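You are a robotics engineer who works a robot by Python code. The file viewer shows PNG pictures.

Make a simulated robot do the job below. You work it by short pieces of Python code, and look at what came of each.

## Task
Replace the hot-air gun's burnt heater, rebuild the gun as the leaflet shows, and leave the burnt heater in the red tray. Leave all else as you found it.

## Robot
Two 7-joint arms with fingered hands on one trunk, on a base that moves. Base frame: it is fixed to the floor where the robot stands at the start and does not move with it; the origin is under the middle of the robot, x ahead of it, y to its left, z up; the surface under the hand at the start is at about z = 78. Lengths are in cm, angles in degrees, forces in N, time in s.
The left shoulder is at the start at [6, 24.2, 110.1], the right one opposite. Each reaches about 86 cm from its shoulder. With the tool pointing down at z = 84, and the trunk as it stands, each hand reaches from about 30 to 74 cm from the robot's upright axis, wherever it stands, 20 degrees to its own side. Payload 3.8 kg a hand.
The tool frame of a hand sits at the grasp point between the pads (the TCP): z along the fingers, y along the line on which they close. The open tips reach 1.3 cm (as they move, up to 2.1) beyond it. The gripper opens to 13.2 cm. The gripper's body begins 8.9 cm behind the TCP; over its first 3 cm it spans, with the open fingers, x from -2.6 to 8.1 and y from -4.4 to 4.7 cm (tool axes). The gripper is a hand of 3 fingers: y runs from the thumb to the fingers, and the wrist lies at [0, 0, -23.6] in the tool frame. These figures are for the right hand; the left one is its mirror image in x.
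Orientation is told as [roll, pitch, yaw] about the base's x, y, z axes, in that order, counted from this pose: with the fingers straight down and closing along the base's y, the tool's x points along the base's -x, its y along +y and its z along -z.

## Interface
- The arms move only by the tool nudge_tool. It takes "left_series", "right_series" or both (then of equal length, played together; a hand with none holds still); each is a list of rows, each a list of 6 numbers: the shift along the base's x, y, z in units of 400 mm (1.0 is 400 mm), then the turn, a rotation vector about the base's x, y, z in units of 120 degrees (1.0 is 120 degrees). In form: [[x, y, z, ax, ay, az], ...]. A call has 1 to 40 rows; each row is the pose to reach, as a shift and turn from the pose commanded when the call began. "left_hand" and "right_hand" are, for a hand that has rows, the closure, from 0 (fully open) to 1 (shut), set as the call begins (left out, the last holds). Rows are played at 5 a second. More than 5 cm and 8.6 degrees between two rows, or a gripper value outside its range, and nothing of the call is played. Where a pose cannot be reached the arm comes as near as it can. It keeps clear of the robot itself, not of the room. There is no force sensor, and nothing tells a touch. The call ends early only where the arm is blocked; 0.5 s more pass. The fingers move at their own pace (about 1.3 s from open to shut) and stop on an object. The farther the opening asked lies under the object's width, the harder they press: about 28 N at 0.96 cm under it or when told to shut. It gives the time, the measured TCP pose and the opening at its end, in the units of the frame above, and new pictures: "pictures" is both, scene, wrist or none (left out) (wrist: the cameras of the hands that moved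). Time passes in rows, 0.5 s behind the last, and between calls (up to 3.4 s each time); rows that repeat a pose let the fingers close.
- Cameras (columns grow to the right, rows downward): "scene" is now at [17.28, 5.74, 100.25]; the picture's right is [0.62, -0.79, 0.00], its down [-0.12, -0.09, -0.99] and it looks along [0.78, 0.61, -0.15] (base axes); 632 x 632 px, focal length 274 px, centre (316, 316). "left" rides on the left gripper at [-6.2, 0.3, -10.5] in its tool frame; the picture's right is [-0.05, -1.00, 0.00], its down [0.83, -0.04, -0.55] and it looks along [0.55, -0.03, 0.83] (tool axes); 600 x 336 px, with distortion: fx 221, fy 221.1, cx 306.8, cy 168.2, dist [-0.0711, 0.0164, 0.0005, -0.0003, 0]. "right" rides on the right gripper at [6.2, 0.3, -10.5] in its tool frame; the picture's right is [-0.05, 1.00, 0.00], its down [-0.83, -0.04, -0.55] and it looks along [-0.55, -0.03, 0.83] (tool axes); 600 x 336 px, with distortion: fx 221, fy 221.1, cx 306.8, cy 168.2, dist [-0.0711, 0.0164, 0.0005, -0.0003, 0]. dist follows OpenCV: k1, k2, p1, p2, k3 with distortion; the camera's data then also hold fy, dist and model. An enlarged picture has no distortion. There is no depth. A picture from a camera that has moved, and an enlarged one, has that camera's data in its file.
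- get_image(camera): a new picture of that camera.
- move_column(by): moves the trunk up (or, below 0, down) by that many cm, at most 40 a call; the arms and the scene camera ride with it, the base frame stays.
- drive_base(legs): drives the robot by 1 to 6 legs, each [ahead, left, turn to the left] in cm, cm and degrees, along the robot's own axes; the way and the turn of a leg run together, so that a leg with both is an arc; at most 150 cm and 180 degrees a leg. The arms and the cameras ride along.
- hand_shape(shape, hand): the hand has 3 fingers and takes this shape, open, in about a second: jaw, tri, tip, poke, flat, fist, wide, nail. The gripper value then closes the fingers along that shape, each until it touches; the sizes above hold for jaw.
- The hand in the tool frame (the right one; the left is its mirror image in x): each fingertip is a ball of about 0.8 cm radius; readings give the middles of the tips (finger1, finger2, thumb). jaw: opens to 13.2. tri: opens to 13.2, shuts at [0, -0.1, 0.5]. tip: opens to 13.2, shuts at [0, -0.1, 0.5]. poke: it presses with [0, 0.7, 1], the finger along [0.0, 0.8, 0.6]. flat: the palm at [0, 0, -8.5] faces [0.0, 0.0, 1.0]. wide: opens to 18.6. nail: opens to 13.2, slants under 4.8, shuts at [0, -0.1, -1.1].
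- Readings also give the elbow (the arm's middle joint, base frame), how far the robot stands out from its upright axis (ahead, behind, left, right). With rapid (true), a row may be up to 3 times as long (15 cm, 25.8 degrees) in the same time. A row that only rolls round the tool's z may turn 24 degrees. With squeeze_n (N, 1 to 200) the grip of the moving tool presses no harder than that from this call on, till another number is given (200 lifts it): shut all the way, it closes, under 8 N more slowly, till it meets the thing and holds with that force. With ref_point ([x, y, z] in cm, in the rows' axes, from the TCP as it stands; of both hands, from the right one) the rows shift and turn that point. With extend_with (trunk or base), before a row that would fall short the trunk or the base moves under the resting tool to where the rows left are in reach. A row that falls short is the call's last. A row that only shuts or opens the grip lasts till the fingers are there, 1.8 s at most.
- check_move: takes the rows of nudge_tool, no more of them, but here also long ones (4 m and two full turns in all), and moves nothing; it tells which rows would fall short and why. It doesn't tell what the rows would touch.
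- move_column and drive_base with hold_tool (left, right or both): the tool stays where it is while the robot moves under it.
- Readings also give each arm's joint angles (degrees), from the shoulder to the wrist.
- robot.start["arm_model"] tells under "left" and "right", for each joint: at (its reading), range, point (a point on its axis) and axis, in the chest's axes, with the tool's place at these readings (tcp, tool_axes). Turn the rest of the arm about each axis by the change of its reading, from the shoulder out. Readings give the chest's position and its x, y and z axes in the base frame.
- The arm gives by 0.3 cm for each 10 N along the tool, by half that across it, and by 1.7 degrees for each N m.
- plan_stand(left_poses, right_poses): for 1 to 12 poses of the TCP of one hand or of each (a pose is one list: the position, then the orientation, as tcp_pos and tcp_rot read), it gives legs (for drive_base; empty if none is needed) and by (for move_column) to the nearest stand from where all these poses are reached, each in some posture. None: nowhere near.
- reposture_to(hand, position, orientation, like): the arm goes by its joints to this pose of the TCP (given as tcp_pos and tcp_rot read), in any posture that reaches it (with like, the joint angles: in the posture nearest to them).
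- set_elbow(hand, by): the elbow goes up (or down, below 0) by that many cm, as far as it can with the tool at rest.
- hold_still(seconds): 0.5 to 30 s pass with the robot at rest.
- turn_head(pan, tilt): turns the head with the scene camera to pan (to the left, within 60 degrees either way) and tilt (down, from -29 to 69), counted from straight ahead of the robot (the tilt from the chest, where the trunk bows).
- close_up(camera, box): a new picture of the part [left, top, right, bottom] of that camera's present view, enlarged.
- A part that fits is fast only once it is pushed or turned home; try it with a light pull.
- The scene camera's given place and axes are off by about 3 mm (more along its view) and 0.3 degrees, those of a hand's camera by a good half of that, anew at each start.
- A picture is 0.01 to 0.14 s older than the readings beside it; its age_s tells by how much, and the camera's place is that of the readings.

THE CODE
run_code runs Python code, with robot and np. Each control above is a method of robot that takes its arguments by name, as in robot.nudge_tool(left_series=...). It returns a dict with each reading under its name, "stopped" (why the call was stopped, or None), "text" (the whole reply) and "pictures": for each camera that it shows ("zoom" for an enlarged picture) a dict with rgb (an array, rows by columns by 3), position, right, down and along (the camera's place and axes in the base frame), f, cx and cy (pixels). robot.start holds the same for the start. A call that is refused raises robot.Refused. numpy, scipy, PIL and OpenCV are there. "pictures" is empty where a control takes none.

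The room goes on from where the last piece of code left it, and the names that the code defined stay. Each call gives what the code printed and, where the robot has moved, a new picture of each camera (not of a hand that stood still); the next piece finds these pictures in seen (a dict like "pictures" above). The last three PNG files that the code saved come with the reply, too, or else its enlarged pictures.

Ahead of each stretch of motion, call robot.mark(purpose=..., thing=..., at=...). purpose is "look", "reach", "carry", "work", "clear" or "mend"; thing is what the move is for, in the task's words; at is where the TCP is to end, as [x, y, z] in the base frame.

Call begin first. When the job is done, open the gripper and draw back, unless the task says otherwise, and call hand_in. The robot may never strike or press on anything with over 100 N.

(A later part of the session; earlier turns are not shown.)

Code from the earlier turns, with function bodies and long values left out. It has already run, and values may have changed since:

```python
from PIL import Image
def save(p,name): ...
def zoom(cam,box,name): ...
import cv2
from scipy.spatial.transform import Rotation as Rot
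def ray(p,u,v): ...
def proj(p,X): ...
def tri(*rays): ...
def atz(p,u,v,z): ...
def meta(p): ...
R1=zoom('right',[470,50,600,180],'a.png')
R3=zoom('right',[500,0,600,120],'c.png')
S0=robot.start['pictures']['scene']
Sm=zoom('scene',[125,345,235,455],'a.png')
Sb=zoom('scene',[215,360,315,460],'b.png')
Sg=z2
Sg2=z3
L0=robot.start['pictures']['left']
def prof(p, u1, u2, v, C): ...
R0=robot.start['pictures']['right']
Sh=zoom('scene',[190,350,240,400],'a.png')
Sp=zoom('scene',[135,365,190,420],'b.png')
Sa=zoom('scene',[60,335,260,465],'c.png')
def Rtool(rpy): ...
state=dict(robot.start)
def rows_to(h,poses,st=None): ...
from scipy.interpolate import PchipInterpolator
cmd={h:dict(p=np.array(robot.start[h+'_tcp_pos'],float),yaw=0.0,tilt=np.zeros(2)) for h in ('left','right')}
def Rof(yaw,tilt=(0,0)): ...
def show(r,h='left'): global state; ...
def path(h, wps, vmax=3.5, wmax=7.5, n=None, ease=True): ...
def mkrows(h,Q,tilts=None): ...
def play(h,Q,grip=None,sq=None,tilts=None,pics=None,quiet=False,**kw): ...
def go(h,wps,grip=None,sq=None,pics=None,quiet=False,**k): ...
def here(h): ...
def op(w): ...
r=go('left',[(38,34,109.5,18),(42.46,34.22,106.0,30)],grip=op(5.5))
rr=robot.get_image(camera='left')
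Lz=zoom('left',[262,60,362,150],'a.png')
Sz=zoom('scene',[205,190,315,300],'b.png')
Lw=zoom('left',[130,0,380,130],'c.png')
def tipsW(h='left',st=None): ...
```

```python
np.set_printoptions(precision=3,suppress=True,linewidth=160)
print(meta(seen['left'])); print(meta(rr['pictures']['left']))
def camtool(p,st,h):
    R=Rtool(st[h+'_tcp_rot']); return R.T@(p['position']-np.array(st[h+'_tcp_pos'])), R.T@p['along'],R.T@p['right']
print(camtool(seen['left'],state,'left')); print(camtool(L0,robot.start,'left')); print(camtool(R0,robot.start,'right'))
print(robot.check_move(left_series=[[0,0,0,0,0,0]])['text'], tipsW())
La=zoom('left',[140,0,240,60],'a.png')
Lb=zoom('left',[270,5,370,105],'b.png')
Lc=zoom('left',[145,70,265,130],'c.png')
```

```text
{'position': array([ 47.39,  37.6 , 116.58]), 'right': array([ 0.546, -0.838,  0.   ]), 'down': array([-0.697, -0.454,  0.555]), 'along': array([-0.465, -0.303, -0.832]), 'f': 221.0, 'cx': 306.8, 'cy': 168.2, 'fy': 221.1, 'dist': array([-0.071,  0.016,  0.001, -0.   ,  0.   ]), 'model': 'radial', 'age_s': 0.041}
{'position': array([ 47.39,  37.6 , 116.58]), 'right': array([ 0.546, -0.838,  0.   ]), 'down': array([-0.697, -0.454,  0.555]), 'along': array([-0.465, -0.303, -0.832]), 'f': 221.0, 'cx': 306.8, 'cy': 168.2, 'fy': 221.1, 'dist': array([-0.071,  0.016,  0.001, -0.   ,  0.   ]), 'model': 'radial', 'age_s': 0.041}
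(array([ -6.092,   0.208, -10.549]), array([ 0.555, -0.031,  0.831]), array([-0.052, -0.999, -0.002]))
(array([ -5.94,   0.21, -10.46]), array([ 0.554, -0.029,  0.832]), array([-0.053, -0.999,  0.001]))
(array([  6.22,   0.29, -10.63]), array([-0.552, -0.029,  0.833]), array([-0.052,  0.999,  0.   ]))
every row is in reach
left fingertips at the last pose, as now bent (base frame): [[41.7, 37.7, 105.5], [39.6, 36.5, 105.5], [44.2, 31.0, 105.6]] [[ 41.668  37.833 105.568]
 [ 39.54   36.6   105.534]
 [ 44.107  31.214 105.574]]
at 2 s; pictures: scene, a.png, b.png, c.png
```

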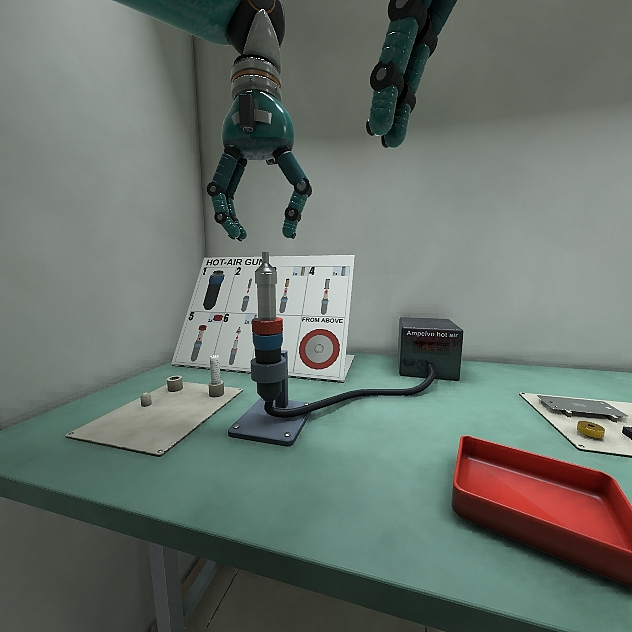

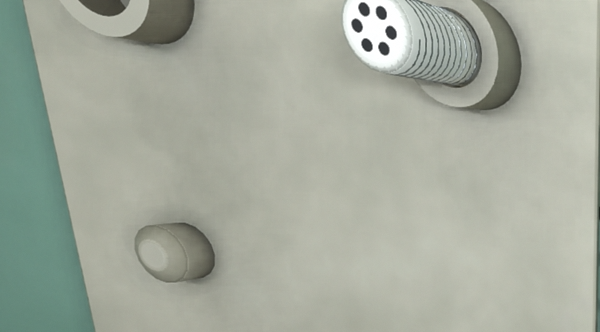

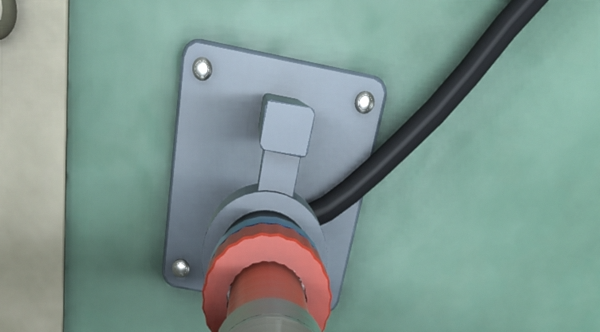

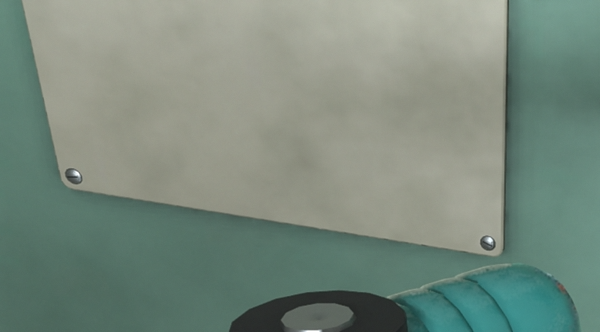

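```python
from scipy.optimize import least_squares
cmd['left']['p']=np.array([42.29,34.24,105.99])
def corr(p,x):
    # apply a mount correction x (3 shift cm in camera axes, 3 rot deg in camera axes)
    A=np.array([p['right'],p['down'],p['along']]).T
    U,_,Vt=np.linalg.svd(A); A=U@Vt
    A2=A@Rot.from_rotvec(x[3:],degrees=True).as_matrix()
    q=dict(p); q['position']=np.array(p['position'])+A@x[:3]; q['right'],q['down'],q['along']=A2.T
    return q
obs=[('tip','scene',Sg,(299.5,49)),('tip','right',R1,(505,278)),('tip','left',Lz,(300,271)),
('H','scene',Sh,(309.5,78)),('H','right',R3,(433.5,291)),('H','left',La,(374,29)),
('peg','scene',Sp,(120,330)),('peg','right',R3,(539,103)),('peg','left',La,(152,254)),
('cup','scene',Sp,(453,151)),('cup','right',R3,(519.5,208.5)),
('B','scene',Sm,(201,609)),('B','right',R3,(296.5,43)),('B','left',Lc,(488,242.5)),
('A','scene',Sa,(35,421.5)),('A','left',Lc,(73.5,176)),
('h1','scene',Sb,(133,419)),('h1','right',R3,(189,201.5)),('h1','left',Lb,(180.5,267.5)),
('h2','scene',Sb,(456,470)),('h2','right',R3,(75.5,252.5)),
('h3','scene',Sb,(577,277)),('h3','left',Lb,(364.5,102))]
T1=tipsW()+np.array([0.03,-0.08,0])
known=[('scene',Sz,(209,255),T1[0]),('scene',Sz,(168,242),T1[1]),('scene',Sz,(482,241),T1[2])]
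cams=['scene','left','right']
def BA(obs,known):
    names=sorted(set(o[0] for o in obs))
    X0=[tri(*[ray(o[2],*o[3]) for o in obs if o[0]==n])[0] for n in names]
    def res(x):
        C={c:x[6*i:6*i+6] for i,c in enumerate(cams)}; X=dict(zip(names,x[18:].reshape(-1,3))); out=[]
        for n,c,p,uv in obs:
            dist=np.linalg.norm(X[n]-p['position'])
            out+=list((proj(corr(p,C[c]),X[n])-uv)/1.5)
        for c,p,uv,P in known: out+=list((proj(corr(p,C[c]),P)-uv)/5)
        out+=list(C['scene']/[.2,.2,.35,.2,.2,.2])+list(C['left']/[.12,.12,.2,.12,.12,.12])+list(C['right']/[.12,.12,.2,.12,.12,.12])
        return np.array(out)
    s=least_squares(res,np.r_[np.zeros(18),np.ravel(X0)])
    return {c:s.x[6*i:6*i+6] for i,c in enumerate(cams)},dict(zip(names,s.x[18:].reshape(-1,3))),s
CC,LM,s=BA(obs,known)
print(CC); print(LM); print(np.round(s.fun,1))
```

```text
{'scene': array([ 0.219,  0.068, -0.132, -0.056, -0.012,  0.085]), 'left': array([ 0.013, -0.046, -0.027,  0.052,  0.078,  0.073]), 'right': array([-0.001, -0.023,  0.256,  0.079, -0.029,  0.04 ])}
{'A': array([23.748, 53.526, 78.566]), 'B': array([29.662, 39.873, 78.56 ]), 'H': array([43.08 , 48.838, 85.771]), 'cup': array([39.571, 57.259, 80.715]), 'h1': array([38.236, 36.243, 79.181]), 'h2': array([41.272, 29.297, 79.156]), 'h3': array([49.258, 32.751, 79.273]), 'peg': array([33.579, 54.574, 80.508]), 'tip': array([ 42.489,  33.953, 103.156])}
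[-0.  -0.1 -0.6  0.5 -0.4  0.1 -0.1 -0.1 -0.3 -0.5  0.1 -0.1 -0.3 -0.1 -0.3  0.8  0.1  0.   0.1  0.   0.2 -0.2  0.1 -0.   0.1 -0.4  0.2 -0.2  0.   0.  -0.
  0.   0.3  0.1  0.9 -0.5  0.4 -0.1  0.2  0.1  0.5 -0.2 -0.2  0.   0.3 -0.   0.7  0.4  0.1  0.3  0.1  0.3  1.1  0.3 -0.4 -0.3 -0.1  0.4  0.1 -0.4 -0.1  0.4
  0.7  0.6 -0.  -0.2  1.3  0.7 -0.2  0.3]
at 2 s; pictures: none, as the robot has not moved
```

```python
G=LM['tip'][:2].copy()
def C(p,cam): return corr(p,CC[cam])
for n,a in dict(nozshoulder=(221,386,200),nozbot=(224,388,287),ringtop=(198,429,556)).items(): print(n,prof(C(Sg,'scene'),*a,G))
for n,a in dict(ringtop=(198,429,108),ringbot=(202,431,197),bluetop=(203,430,209)).items(): print(n,prof(C(Sg2,'scene'),*a,G))
def at(XY,z,yaw,off=(0,0)):
    # TCP pose that puts the tool-frame point off (x,y) on the vertical axis XY
    o=Rtool([0,0,yaw])@np.array([off[0],off[1],0.])
    return (XY[0]-o[0],XY[1]-o[1],z,yaw)
def circ(st=None,h='left'):
    T=np.array((st or state)[h+'_fingertips'])[:,:2]
    A=2*(T[1:]-T[0]); b=(T[1:]**2).sum(1)-(T[0]**2).sum(); c=np.linalg.solve(A,b)
    return c,2*(np.linalg.norm(T[0]-c)-0.8)
r=go('left',[at(G,100.5,30,(0,0.05))],vmax=2.2,quiet=True)
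r=play('left',[here('left')],grip=1.0,sq=25)
print(circ())
Sz=zoom('scene',[215,225,315,325],'a.png')
Lz=zoom('left',[250,100,370,200],'b.png')
```

```text
nozshoulder dia 2.94 off 0.00 z 100.48
nozbot dia 2.94 off 0.00 z 98.91
ringtop dia 4.22 off 0.01 z 93.96
ringtop dia 4.22 off 0.01 z 93.99
ringbot dia 4.22 off 0.02 z 92.31
bluetop dia 4.18 off 0.01 z 92.08
t 5.1 stopped None | tcp [42.46, 33.86, 100.48] [0.1, -0.1, 30.2] cmd [ 42.514  33.91  100.5  ] 30.0 open 2.2
   tips [[-1.25, 1.85, 0.52], [1.2, 1.8, 0.52], [-0.03, -2.01, 0.37]] q [0.4, 134.1, 23.5, 108.2, -52.5, 73.7, -29.1]
   elbow [ 16.42  46.61 130.71] v=36.3 out [50.4, 28.0, 54.6, 30.1] chest [2.97, 0.03, 111.04] base [-0.16, -0.05, 0.0]
(array([-0.06 ,  0.103]), np.float64(2.62697510324976))
at 5 s; pictures: scene, left, a.png, b.png
```

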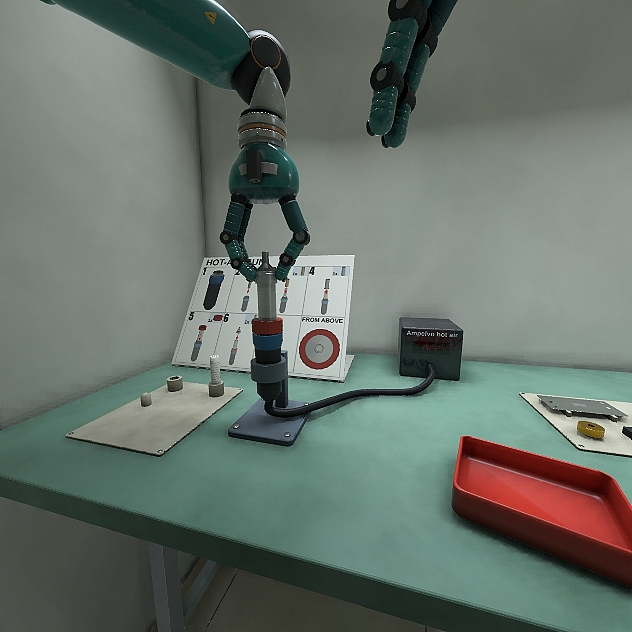

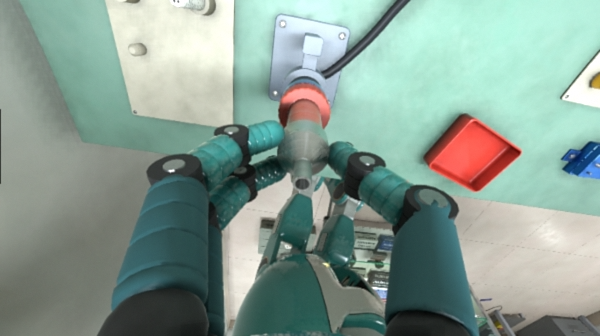

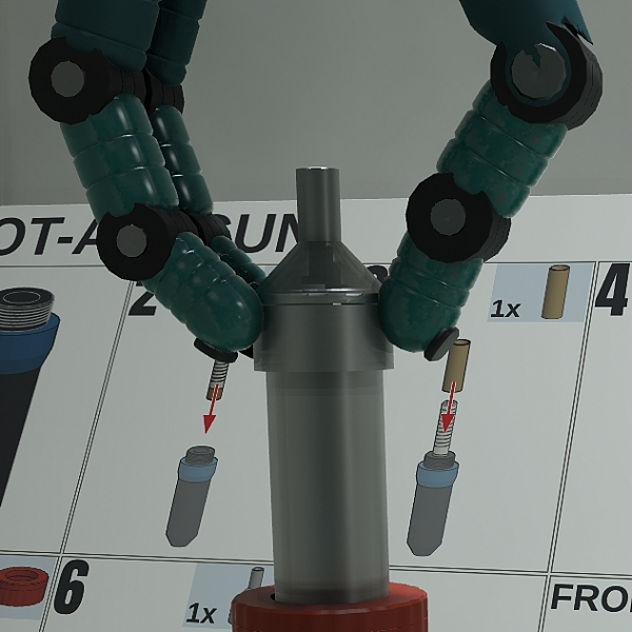

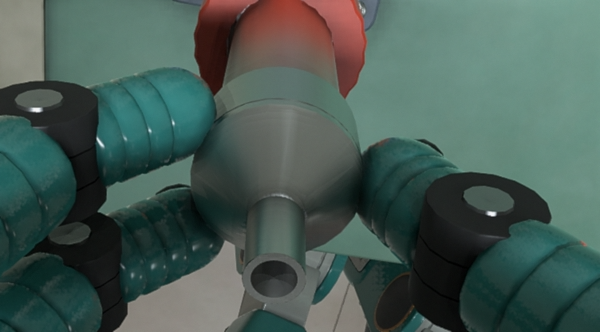

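```python
robot.mark(purpose='work',thing='nozzle: pull it off the tube',at=[42.5,33.9,103.5])
x,y,z,w=here('left')
r=play('left',[(x,y,z+d,w) for d in (0.2,0.5,0.9,1.4,2.0,2.6,3.0)])
print(circ())
Sz=zoom('scene',[215,215,315,315],'a.png')
Lz=zoom('left',[250,90,370,200],'b.png')
```

```text
t 7.0 stopped None | tcp [42.57, 33.93, 103.64] [0.1, -0.1, 30.2] cmd [ 42.514  33.91  103.5  ] 30.0 open 2.08
   tips [[-1.25, 1.85, 0.52], [1.24, 1.68, 0.52], [-0.07, -1.86, 0.42]] q [3.5, 134.3, 24.2, 105.6, -50.6, 78.6, -30.2]
   elbow [ 15.63  46.54 131.33] v=36.5 out [50.4, 28.0, 54.5, 30.1] chest [2.98, 0.03, 111.04] base [-0.16, -0.05, 0.0]
(array([-0.114,  0.169]), np.float64(2.4582828160107124))
at 7 s; pictures: scene, left, a.png, b.png
```

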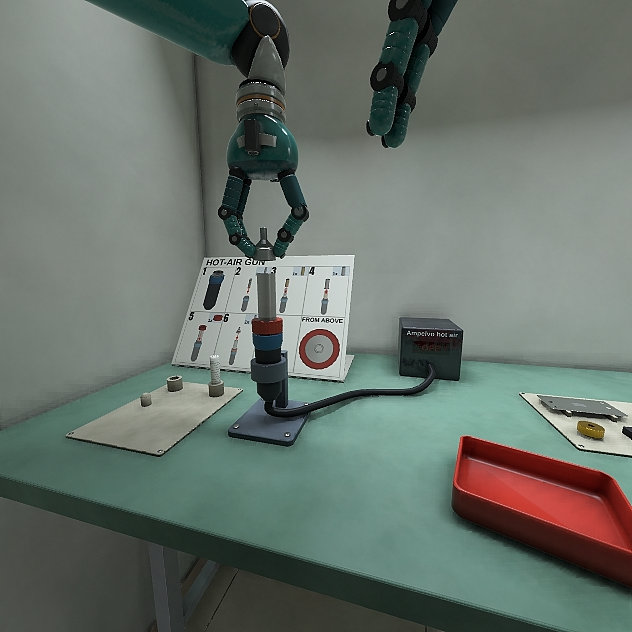

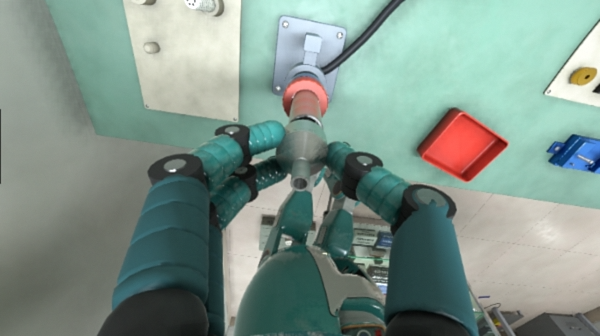

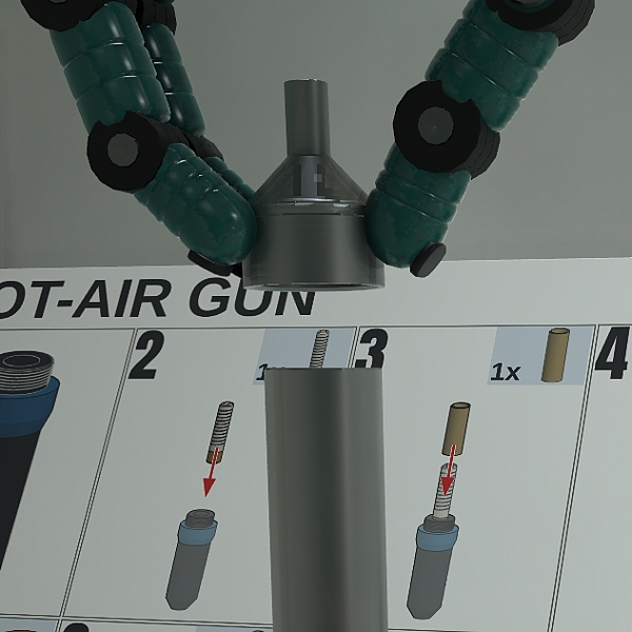

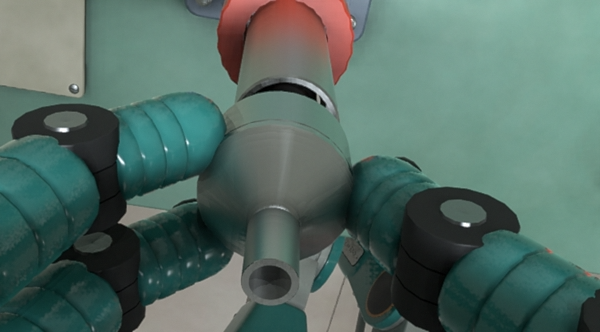

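```python
H=LM['H'][:2].copy(); CUP=LM['cup'][:2].copy(); PEG=LM['peg'][:2].copy()
Nn=G+np.array([-0.1,0.15])
print('nozzle bot',prof(C(Sz,'scene'),243,385,286,Nn),'tip',prof(C(Sz,'scene'),284,327,81,Nn))
print('tube top',prof(C(Sz,'scene'),265,382,368,G))
print('H',prof(C(Sh,'scene'),241,432,567,H),prof(C(Sh,'scene'),232,425,417,H))
print('CUP',prof(C(Sp,'scene'),374,551,281,CUP),'PEG',prof(C(Sp,'scene'),71,192,458,PEG))
print(atz(C(Sh,'scene'),312,599,78.5),np.linalg.norm(atz(C(Sh,'scene'),312,599,78.5)[:2]-H),np.linalg.norm(atz(C(Sh,'scene'),312,599,78.4)[:2]-H))
U=np.array([0.918,0.397]);V=np.array([-0.397,0.918])
def uv(u,v): return u*U+v*V
NOZ=uv(45.8,36.3); RING=uv(45.6,27.6); TUBE=uv(52.2,28.0)
print(NOZ,RING,TUBE)
print(robot.check_move(left_series=mkrows('left',np.array([(36,42,100,30),(NOZ[0],NOZ[1],88,30),(NOZ[0],NOZ[1],80,30)])))['text'])
```

```text
nozzle bot dia 2.96 off 0.07 z 102.02 tip dia 0.88 off 0.01 z 106.21
tube top dia 2.46 off 0.05 z 100.30
H dia 2.56 off -0.02 z 78.50 dia 2.57 off -0.00 z 80.77
CUP dia 2.58 off -0.01 z 78.47 PEG dia 1.47 off -0.01 z 78.54
[42.249 48.174 78.5  ] 1.0636470742492163 0.8550121277962347
[27.633 51.506] [30.904 43.44 ] [36.804 46.427]
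every row is in reach
left fingertips at the last pose, as now bent (base frame): [[27.7, 53.7, 79.5], [25.8, 52.4, 79.5], [28.6, 49.8, 79.6]]
at 7 s; pictures: scene
```

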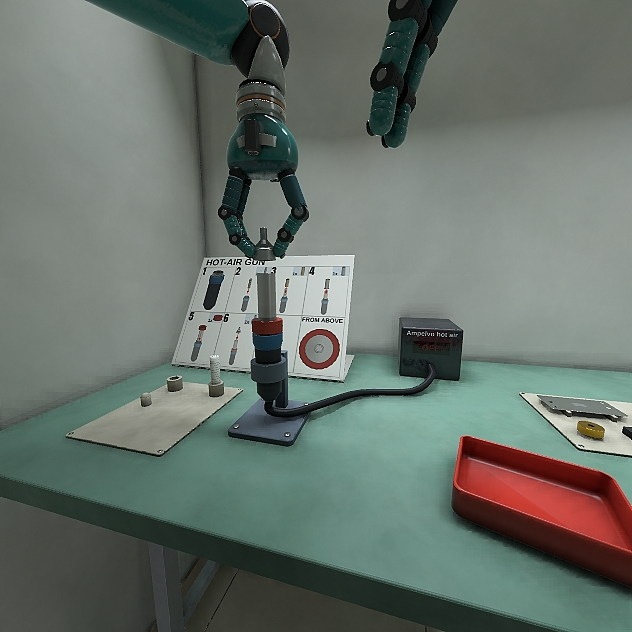

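```python
robot.mark(purpose='carry',thing='nozzle to the mat',at=[NOZ[0],NOZ[1],80.0])
r=go('left',[(37.5,40,102.5,30),(29.5,49.3,94,30),(NOZ[0],NOZ[1],87,30)])
ev=np.array(r['left_elbow'])[:2]@V
if ev<46.5 and not r['stopped']:
    r=go('left',[(NOZ[0],NOZ[1],80.5,30)],vmax=2.5)
Sz=zoom('scene',[70,370,170,470],'a.png')
```

```text
t 8.8 stopped stopped in row 8 (left hand): the arm was blocked; the commanded pose is now the measured one | tcp [32.6, 45.85, 98.55] [0.2, -0.1, 30.2] cmd [27.633 51.506 87.   ] 30.0 open 2.1
   tips [[-1.25, 1.85, 0.52], [1.24, 1.68, 0.52], [-0.01, -1.8, 0.41]] q [1.8, 87.6, 45.9, 118.1, -80.1, 113.0, -30.6]
   elbow [  7.35  56.64 110.03] v=49.1 out [45.1, 28.0, 63.0, 30.2] chest [3.04, -0.11, 111.09] base [-0.16, -0.06, 0.0]
at 9 s; pictures: scene, left, a.png
```

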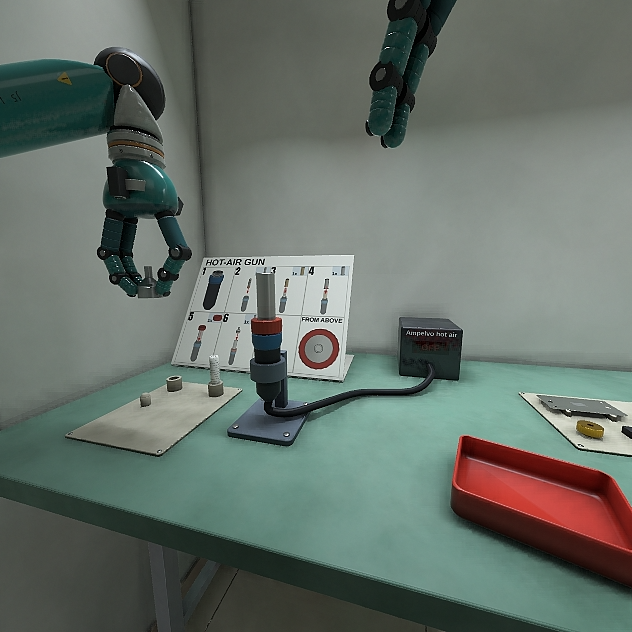

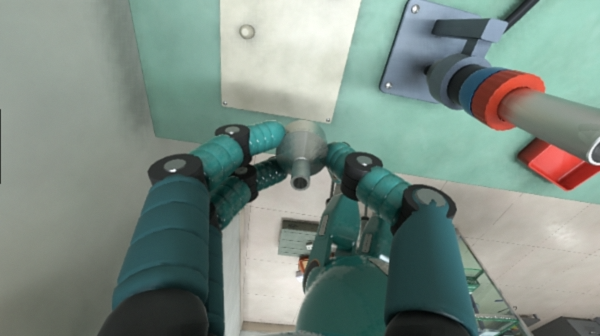

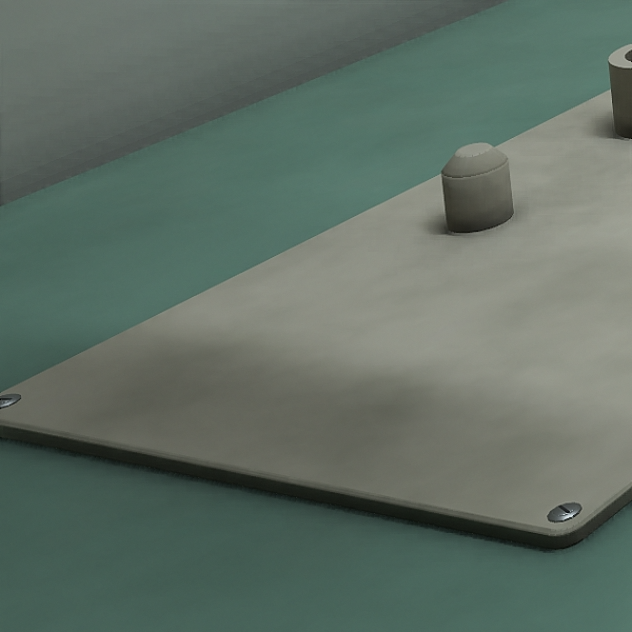

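```python
robot.mark(purpose='mend',thing='stand farther from the side wall so the elbow has room',at=state['left_tcp_pos'])
r=robot.drive_base(legs=[[3.4,-8.3,0]],hold_tool='left')
show(r); print(r['text'])
```

```text
t 11.3 stopped None | tcp [32.61, 45.94, 98.47] [0.1, -0.1, 30.2] cmd [27.633 51.506 87.   ] 30.0 open 2.1
   tips [[-1.25, 1.85, 0.52], [1.24, 1.68, 0.52], [-0.06, -1.88, 0.43]] q [-14.6, 82.0, 62.2, 109.8, -85.4, 115.3, -48.5]
   elbow [  5.27  48.27 109.02] v=42.2 out [45.0, 28.0, 62.2, 30.1] chest [6.35, -8.21, 110.93] base [3.49, -8.31, 0.0]
clock: 11.3
left_tcp_pos: [32.61, 45.94, 98.47]
left_tcp_rot: [0.1, -0.1, 30.2]
left_opening: 2.1
left_shape: jaw
left_fingertips: [[-1.25, 1.85, 0.52], [1.24, 1.68, 0.52], [-0.06, -1.88, 0.43]]
left_joint angles: [-14.6, 82.0, 62.2, 109.8, -85.4, 115.3, -48.5]
left_elbow: [5.27, 48.27, 109.02]
right_tcp_pos: [39.82, -1.26, 110.55]
right_tcp_rot: [0.0, 0.0, -0.1]
right_opening: 13.19
right_shape: jaw
right_fingertips: [[1.17, 7.39, 0.43], [-1.18, 7.44, 0.53], [-0.03, -7.5, 0.37]]
right_joint angles: [124.7, 25.1, -48.9, 92.4, 105.3, -115.2, 10.9]
right_elbow: [42.09, -27.86, 120.86]
trunk travel left (down, up): [-40.8, 7.4]
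robot x, y, heading: [3.49, -8.31, 0.0]
stands out: [45.0, 28.0, 62.2, 30.1]
chest position: [6.35, -8.21, 110.93]
chest axes: [[0.9222, -0.0008, -0.3867], [0.0008, 1.0, -0.0003], [0.3867, 0.0, 0.9222]]
head pan, tilt: [38.3, 8.7]
at 11 s; pictures: scene, right
```

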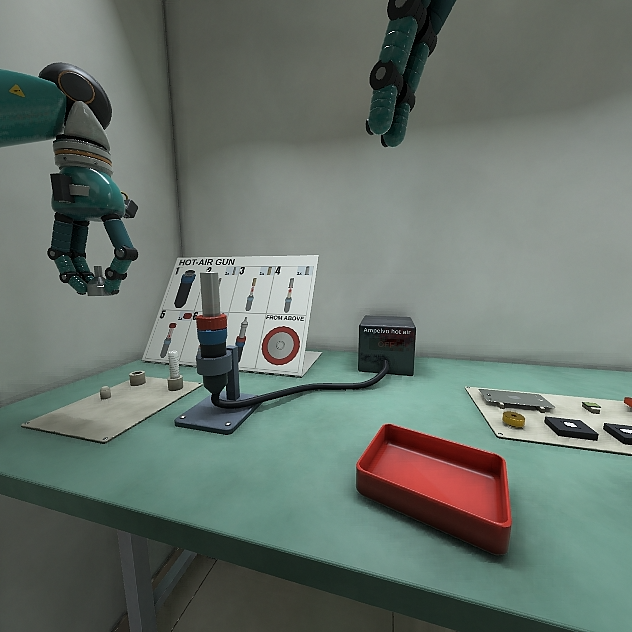

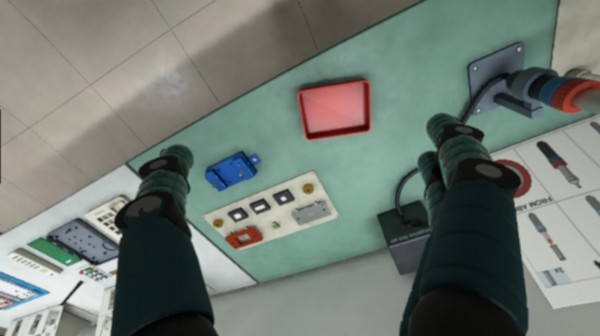

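```python
def resync(h='left'):
    key=h+' fingertips at the last pose, as now bent (base frame)'
    T=np.array(state[h+'_fingertips']); R=Rtool(state[h+'_tcp_rot']); est=[]
    for k in range(5):
        d=np.ones(3)*0.02*k
        r_=robot.check_move(**{h+'_series':[[float(a) for a in d/40]+[0,0,0]]})
        est.append((np.array(r_[key])-(R@T.T).T).mean(0)-d)
    return np.mean(est,0)
p=resync(); print(p,state['left_tcp_pos'])
S2=zoom('scene',[90,335,260,445],'a.png'); print(meta(S2))
def mark_lm(p,cam,name):
    im=p['rgb'].copy()
    for n,X in LM.items():
        u,v=proj(C(p,cam),X)
        if 0<u<im.shape[1] and 0<v<im.shape[0]:
            cv2.drawMarker(im,(int(round(u)),int(round(v))),(255,0,255),cv2.MARKER_CROSS,7,1); print(n,round(u,1),round(v,1))
    Image.fromarray(im).save(name)
mark_lm(S2,'scene','a.png')
L2=zoom('left',[200,0,440,135],'b.png'); print(meta(L2)); mark_lm(L2,'left','b.png')
```

```text
[32.59  45.898 98.602] [32.61, 45.94, 98.47]
{'position': array([ 20.65,  -2.55, 100.15]), 'right': array([ 0.619, -0.786,  0.   ]), 'down': array([-0.118, -0.094, -0.989]), 'along': array([ 0.777,  0.612, -0.151]), 'f': 1018.8, 'cx': 840.2, 'cy': 40.9, 'age_s': 0.051}
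B 57.2 496.0
H 308.7 173.7
cup 175.4 252.8
h1 344.9 414.8
h2 513.3 441.1
h3 619.1 340.4
peg 55.0 305.2
{'position': array([ 37.71,  49.24, 109.27]), 'right': array([ 0.547, -0.837,  0.001]), 'down': array([-0.696, -0.455,  0.555]), 'along': array([-0.464, -0.304, -0.832]), 'f': 504.6, 'cx': 266.9, 'cy': 407.8, 'age_s': 0.035}
A 81.2 257.1
B 319.4 296.4
h1 461.1 213.4
h2 584.0 235.7
peg 125.3 86.6
at 11 s; pictures: scene, a.png, b.png
```

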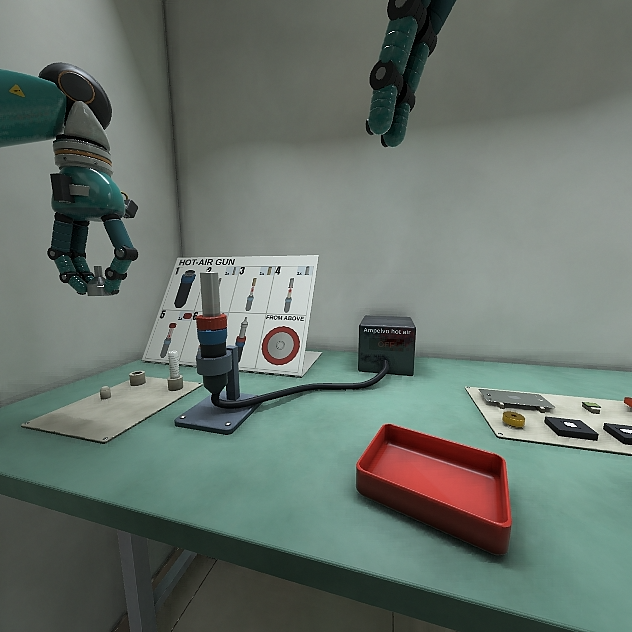

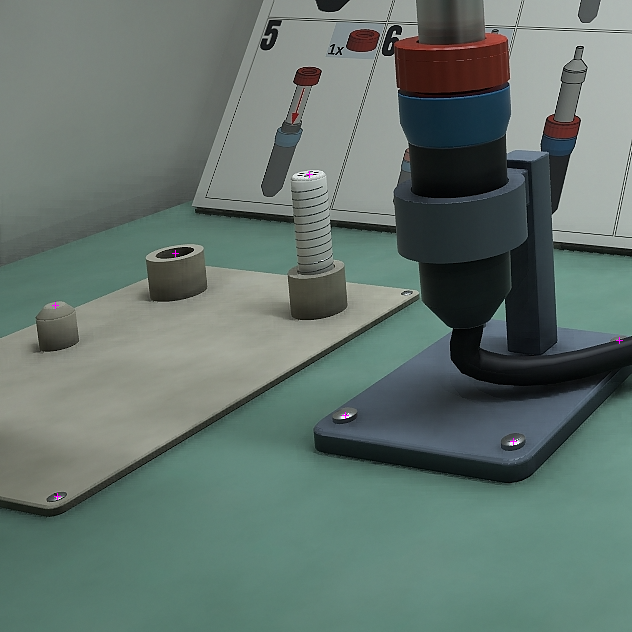

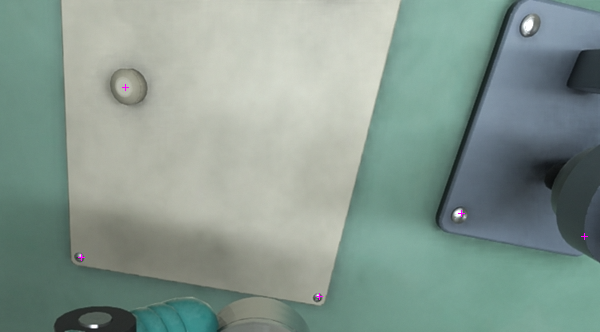

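```python
cmd['left']['p']=p.copy(); cmd['left']['yaw']=30.1
robot.mark(purpose='carry',thing='nozzle to the mat',at=[NOZ[0],NOZ[1],80.0])
r=go('left',[(28.6,50.4,89,30),(NOZ[0],NOZ[1],83,30),(NOZ[0],NOZ[1],80.45,30)],vmax=3)
Sz=zoom('scene',[25,365,115,455],'a.png')
Lz=zoom('left',[230,90,390,200],'b.png')
```

```text
t 13.6 stopped None | tcp [27.74, 51.53, 80.38] [0.1, -0.1, 30.2] cmd [27.633 51.506 80.45 ] 30.0 open 2.06
   tips [[-1.25, 1.85, 0.52], [1.24, 1.68, 0.52], [-0.06, -1.88, 0.43]] q [-32.3, 72.1, 44.9, 107.6, -97.4, 83.6, -63.1]
   elbow [ -1.62  46.79 107.69] v=43.6 out [45.0, 28.0, 65.9, 30.1] chest [6.35, -8.25, 110.98] base [3.5, -8.32, 0.0]
at 14 s; pictures: scene, left, a.png, b.png
```

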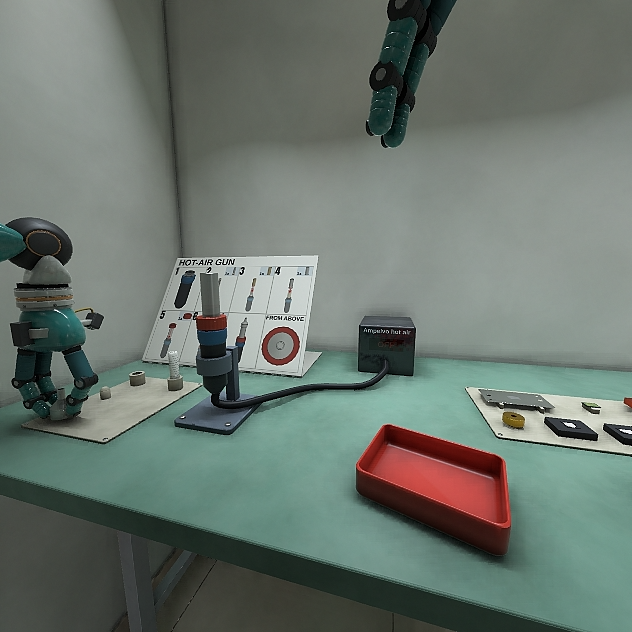

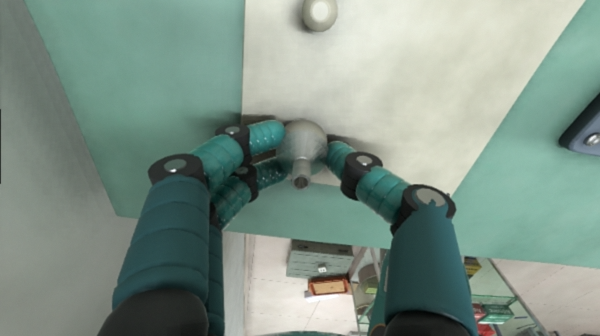

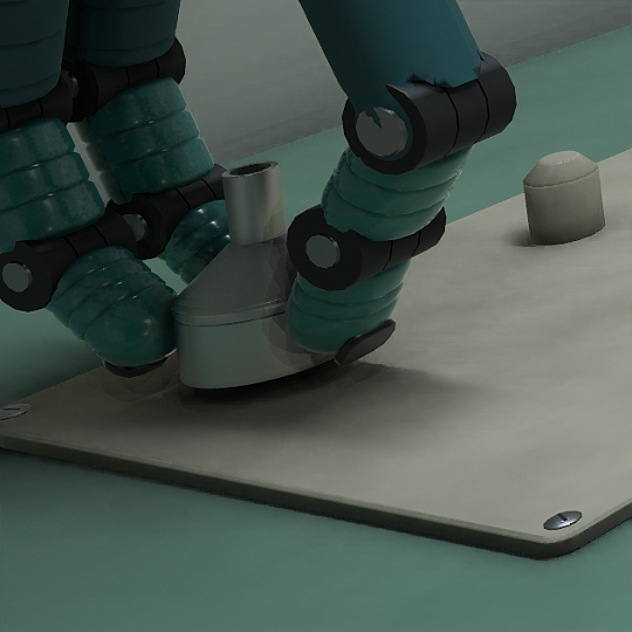

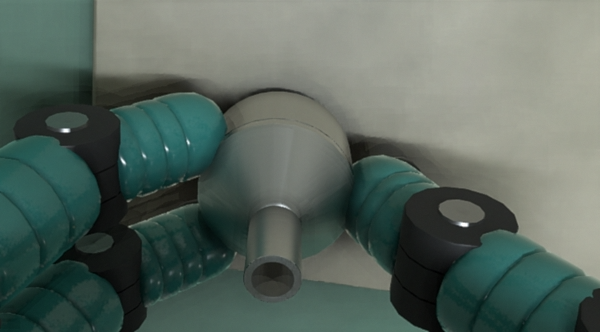

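```python
r=play('left',[(NOZ[0],NOZ[1],80.15,30),(NOZ[0],NOZ[1],79.98,30)],quiet=True)
robot.mark(purpose='clear',thing='nozzle',at=[NOZ[0],NOZ[1],80.0])
r=play('left',[here('left')],grip=op(5.0))
NOZ_pose=here('left')
Sz=zoom('scene',[25,365,115,455],'a.png')
Lnoz=zoom('left',[230,90,390,200],'b.png')
for y0 in (-70,-85,-100):
    Q=path('left',[(NOZ[0],NOZ[1],86,30),(36,42,103,-30),(G[0],G[1],103.5,y0),(G[0],G[1],93.8,y0)])
    print(y0,len(Q),robot.check_move(left_series=mkrows('left',Q))['text'])
```

```text
t 15.5 stopped None | tcp [27.71, 51.43, 80.03] [0.1, -0.1, 30.2] cmd [27.633 51.506 79.98 ] 30.0 open 4.98
   tips [[-1.23, 3.32, 0.42], [1.21, 3.27, 0.48], [0.0, -3.39, 0.35]] q [-32.0, 72.1, 44.0, 107.4, -97.7, 83.0, -63.2]
   elbow [ -1.64  46.67 107.83] v=43.5 out [45.0, 28.0, 66.6, 30.1] chest [6.51, -8.27, 110.99] base [3.5, -8.32, 0.0]
-70 23 every row is in reach
left fingertips at the last pose, as now bent (base frame): [[46.0, 34.0, 93.3], [45.2, 36.2, 93.3], [39.3, 32.8, 93.4]]
-85 26 every row is in reach
left fingertips at the last pose, as now bent (base frame): [[45.9, 33.1, 93.3], [45.7, 35.4, 93.3], [39.1, 33.7, 93.4]]
-100 28 every row is in reach
left fingertips at the last pose, as now bent (base frame): [[45.6, 32.2, 93.3], [46.0, 34.6, 93.3], [39.2, 34.5, 93.4]]
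at 16 s; pictures: scene, left, a.png, b.png
```

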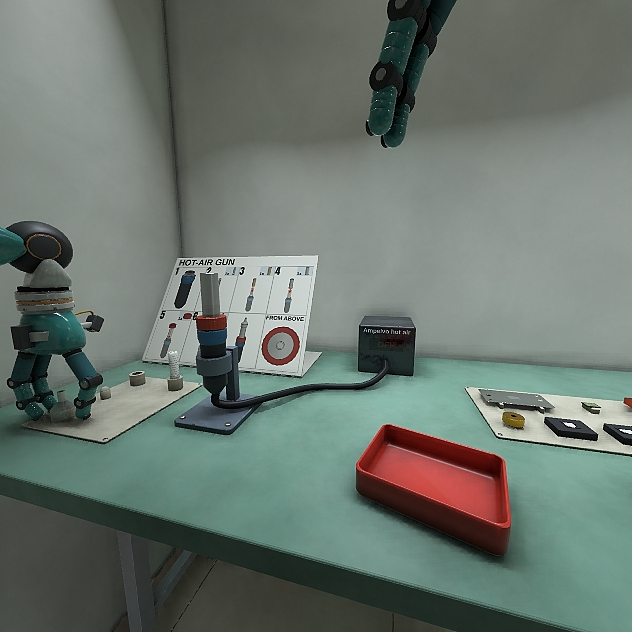

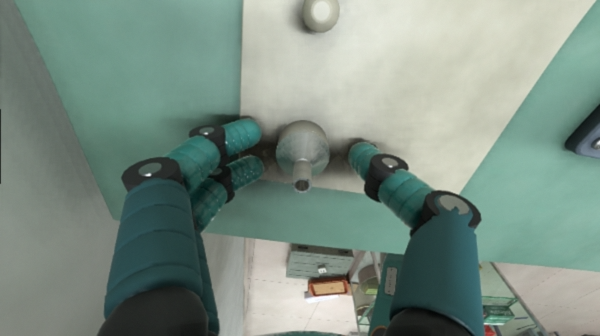

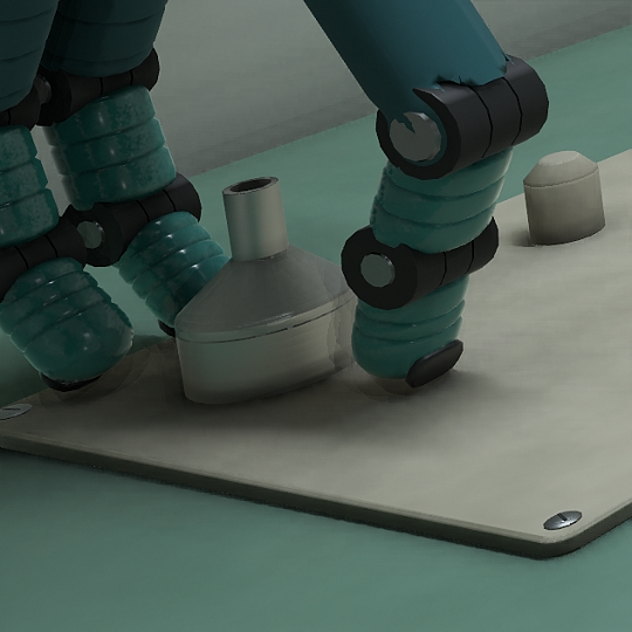

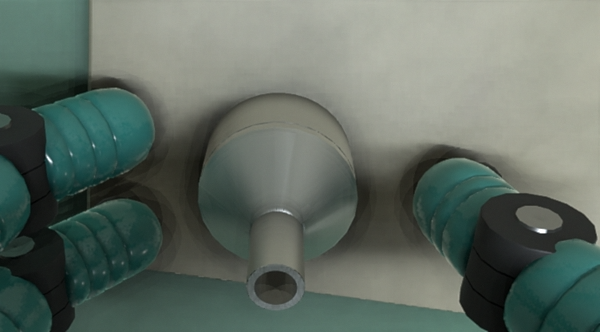

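```python
robot.mark(purpose='reach',thing='red ring',at=[G[0],G[1],93.8])
r=go('left',[(NOZ[0],NOZ[1],86,25),(34,44,101.5,-25),(39.5,37.3,104,-55),(G[0],G[1],103,-70)],grip=op(6.4),wmax=8)
print([l for l in r['text'].split('\n') if 'allow' in l])
Lz=zoom('left',[255,60,365,160],'a.png')
Sz=zoom('scene',[160,230,270,340],'b.png')
print(proj(C(Lz,'left'),[G[0],G[1],100.3]),proj(C(Lz,'left'),[G[0],G[1],93.97]))
for t in tipsW(): print(t,proj(C(Sz,'scene'),t))
```

```text
t 19.3 stopped None | tcp [42.57, 33.85, 102.9] [0.1, 0.0, -70.1] cmd [ 42.489  33.953 103.   ] -70.0 open 6.3
   tips [[-1.23, 4.07, 0.55], [1.21, 3.93, 0.48], [0.01, -4.06, 0.47]] q [-30.4, 110.8, 67.8, 105.0, -69.0, 97.5, -131.7]
   elbow [ 15.46  45.29 121.68] v=35.4 out [46.4, 28.0, 61.1, 30.1] chest [6.34, -8.29, 111.27] base [3.5, -8.32, 0.0]
["left joints allow a turn about the tool's z of: [40.0, -300.0]"]
[289.33  254.586] [288.839 155.268]
[ 46.817  34.079 102.357] [419.793 180.93 ]
[ 45.854  36.326 102.427] [340.494 179.51 ]
[ 38.75   32.478 102.423] [155.328 163.57 ]
at 19 s; pictures: scene, left, a.png, b.png
```

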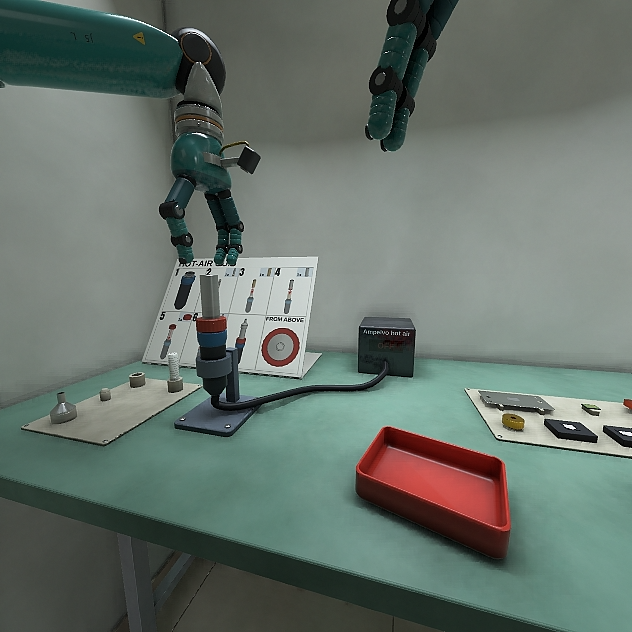

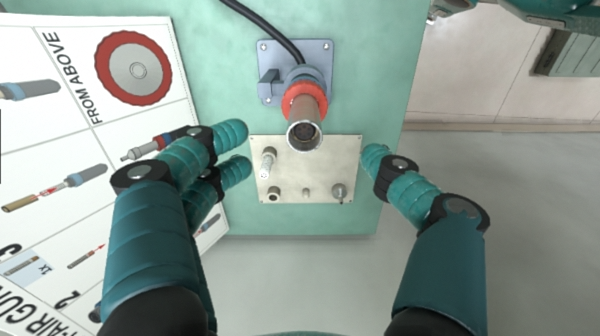

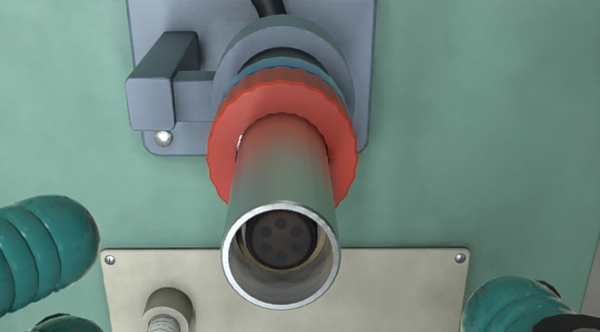

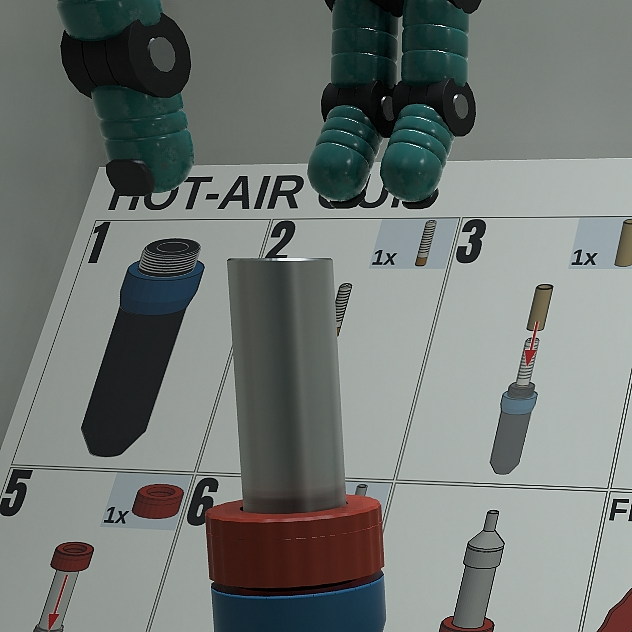

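```python
def camcmd(p,h='left'):
    R=Rtool([0,0,cmd[h]['yaw']]); return R.T@(p['position']-cmd[h]['p']),R.T@p['along'],R.T@p['right']
print(camcmd(Lz),camtool(Lz,state,'left'))
Lv2=Lz; Sv2=Sz; st2=state
Lv2b=zoom('left',[245,25,365,100],'a.png'); Lv2c=zoom('left',[235,125,375,215],'b.png')
for p_ in (Lv2b,Lv2c):
    for n,X in LM.items(): print(n,proj(C(p_,'left'),X),end='; ')
    print()
print(prof(C(Sz,'scene'),227.5,333,260,G),prof(C(Sz,'scene'),205.5,382,511,G))
```

```text
(array([ -6.223,   0.365, -10.55 ]), array([ 0.554, -0.029,  0.832]), array([-0.052, -0.999, -0.   ])) (array([ -6.098,   0.353, -10.649]), array([ 0.554, -0.031,  0.832]), array([-0.054, -0.999, -0.002]))
A [496.812 755.489]; B [534.59  487.445]; H [134.782 647.384]; cup [170.311 743.235]; h1 [387.963 330.495]; h2 [396.579  96.015]; h3 [128.684  98.628]; peg [310.043 737.965]; tip [308.132 578.675]; 
A [472.468 279.24 ]; B [505.548  44.531]; H [155.462 184.579]; cup [186.572 268.51 ]; h1 [377.157 -92.9  ]; h2 [ 384.701 -298.219]; h3 [ 150.122 -295.932]; peg [308.927 263.895]; tip [307.253 124.415]; 
dia 2.46 off 0.04 z 100.26 dia 4.22 off 0.03 z 93.91
at 19 s; pictures: a.png, b.png
```

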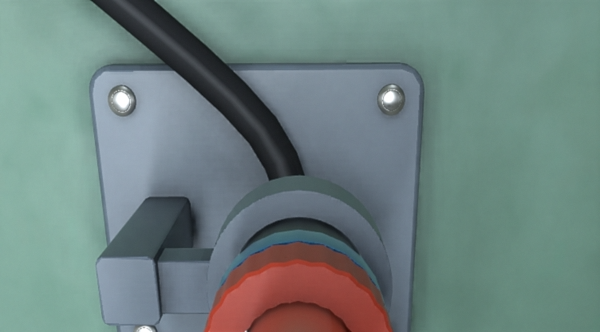

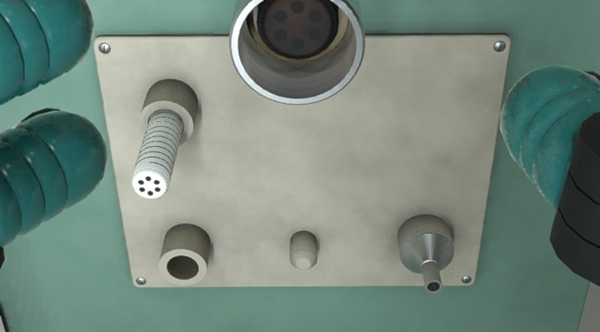

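```python
MOUNT=np.array([-6.15,0.30,-10.53])
def tie(p,pose):
    q=dict(p); q['position']=np.array(pose[:3])+Rtool([0,0,pose[3]])@MOUNT; return q
pose1=(42.29,34.24,105.99,30); pose2=tuple(here('left'))
# earlier first-view picture Lz was overwritten; it is kept inside obs
obs2=[]
for n,c,p_,uv_ in obs:
    obs2.append((n,c,tie(p_,pose1) if c=='left' else p_,uv_,'L1' if c=='left' else c))
for n,p_,uv_ in [('h2',Lv2b,(391,100)),('h3',Lv2b,(122,101)),('A',Lv2c,(467,280)),('B',Lv2c,(500,46)),('H',Lv2c,(149,185)),('cup',Lv2c,(183,268)),('peg',Lv2c,(304,263.5)),('tube',Lv2,(281,254.5))]:
    obs2.append((n,'left',tie(p_,pose2),uv_,'L2'))
obs2+=[('tube','scene',Sv2,(280.3,259.5),'S2'),('B','scene',S2,(57,496.5),'S3'),('H','scene',S2,(309,174.5),'S3'),('h1','scene',S2,(344.5,414.5),'S3'),('h2','scene',S2,(513,441),'S3'),('cup','scene',S2,(175,252),'S3'),('peg','scene',S2,(56,304),'S3')]
T2=np.array(pose2[:3])+(Rtool([0,0,-70])@np.array(st2['left_fingertips']).T).T
T1=np.array(pose1[:3])+(Rtool([0,0,30])@np.array([[-1.24,3.26,0.46],[1.22,3.26,0.49],[-0.03,-3.69,0.44]]).T).T
known2=[(k[0],k[1],k[2],T1[i],'L1') for i,k in enumerate(known)]+[('scene',Sv2,(411,171),T2[0],'L2'),('scene',Sv2,(337,171),T2[1],'L2'),('scene',Sv2,(158,157),T2[2],'L2')]
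def BA2(obs,known,axis=('tip','tube')):
    names=sorted(set(o[0] for o in obs)); views=sorted(set(o[4] for o in obs)); nv=len(views)
    X0=[tri(*[ray(o[2],*o[3]) for o in obs if o[0]==n])[0] for n in names]
    sig=np.array([[0.05]*3+[0.06]*3 if v[0]=='L' else [0.02]*3+[0.03]*3 for v in views])
    def un(x): return {c:x[6*i:6*i+6] for i,c in enumerate(cams)},dict(zip(views,x[18:18+6*nv].reshape(-1,6))),dict(zip(names,x[18+6*nv:].reshape(-1,3)))
    def res(x):
        Cc,Vv,X=un(x); out=[]
        for n,c,p,uv_,v in obs:
            q=corr(p,Cc[c]+np.r_[0,0,0,Vv[v][3:]]); q['position']=q['position']+Vv[v][:3]
            out+=list((proj(q,X[n])-uv_)/1.2)
        for c,p,uv_,P,v in known: out+=list((proj(corr(p,Cc[c]),P+Vv[v][:3])-uv_)/3.5)
        out+=list(Cc['scene']/[.2,.2,.35,.2,.2,.2])+list(Cc['left']/[.12,.12,.2,.12,.12,.12])+list(Cc['right']/[.15,.15,.22,.14,.14,.14])
        out+=list((x[18:18+6*nv].reshape(-1,6)/sig).ravel())
        for a in axis[1:]: out+=list((X[a][:2]-X[axis[0]][:2])/0.02)
        return np.array(out)
    s=least_squares(res,np.r_[np.zeros(18+6*nv),np.ravel(X0)])
    return (*un(s.x),s)
CC,VV,LM,s=BA2(obs2,known2)
print(CC);print(VV);print(LM);print(np.round(s.fun[:2*(len(obs2)+len(known2))],1))
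```

```text
{'scene': array([ 0.219,  0.138, -0.218, -0.071,  0.058,  0.058]), 'left': array([ 0.001, -0.056, -0.202,  0.106,  0.111,  0.07 ]), 'right': array([-0.001,  0.013,  0.281,  0.111, -0.063,  0.081])}
{'L1': array([-0.032,  0.053,  0.007,  0.022, -0.009,  0.032]), 'L2': array([ 0.019, -0.038,  0.012,  0.005,  0.036, -0.015]), 'S2': array([ 0.001, -0.001, -0.   , -0.001,  0.002,  0.   ]), 'S3': array([ 0.005, -0.004, -0.001, -0.001,  0.008, -0.007]), 'right': array([ 0.001, -0.   , -0.002,  0.005, -0.003,  0.004]), 'scene': array([-0.001,  0.001,  0.002,  0.005, -0.003,  0.01 ])}
{'A': array([23.769, 53.749, 78.359]), 'B': array([29.701, 40.004, 78.354]), 'H': array([43.224, 49.032, 85.6  ]), 'cup': array([39.659, 57.412, 80.551]), 'h1': array([38.324, 36.349, 78.986]), 'h2': array([41.342, 29.338, 78.985]), 'h3': array([49.444, 32.828, 79.066]), 'peg': array([33.666, 54.798, 80.311]), 'tip': array([ 42.58 ,  34.016, 103.103]), 'tube': array([ 42.579,  34.016, 100.197])}
[ 0.2  0.  -0.4  0.6 -0.6  0.3 -0.1  0.1 -0.2 -0.3  0.2 -0.5 -0.1 -0.3 -0.3  1.   0.3 -0.1  0.  -0.1  0.1 -0.4 -0.   0.1 -0.1 -0.6 -0.2  0.   0.  -0.  -0.2
 -0.1  0.1  0.1  1.  -0.5  0.1  0.1 -0.3  0.   0.4 -0.4  0.1  0.   0.2 -0.  -0.2 -0.4  0.1  0.2  0.2 -0.3 -0.2 -0.2  0.8 -0.  -0.   0.1 -0.   0.5 -0.   0.1
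  0.1  0.   0.3 -0.3  0.  -0.8  0.5  0.2  0.3 -0.   0.3  0.4 -0.7  0.8  1.   0.2  0.  -0.1 -0.1 -0.1  1.1  0.9 -0.4  0.5 -2.1 -0.6]
at 19 s; pictures: none, as the robot has not moved
```

```python
G=LM['tube'][:2].copy(); H=LM['H'][:2].copy(); PEG=LM['peg'][:2].copy(); CUP=LM['cup'][:2].copy()
r=go('left',[(G[0],G[1],93.75,-70)],vmax=2.6,quiet=True)
Sr0=zoom('scene',[180,295,245,360],'c.png')
r=play('left',[here('left')],grip=1.0,sq=25)
print(circ())
Sz=zoom('scene',[160,245,270,355],'a.png')
Lz=zoom('left',[230,100,390,260],'b.png')
```

```text
t 22.6 stopped None | tcp [42.4, 34.02, 93.67] [0.1, 0.0, -70.1] cmd [42.579 34.016 93.75 ] -70.0 open 3.46
   tips [[-1.08, 2.53, 0.51], [1.22, 2.35, 0.49], [-0.04, -2.66, 0.39]] q [-36.0, 110.1, 57.9, 110.7, -74.4, 81.9, -131.3]
   elbow [ 15.32  45.8  120.77] v=36.0 out [45.7, 28.0, 61.6, 30.1] chest [6.33, -8.29, 111.27] base [3.5, -8.32, 0.0]
(array([-0.119,  0.023]), np.float64(3.769020903295726))
at 23 s; pictures: scene, left, c.png, a.png, b.png
```

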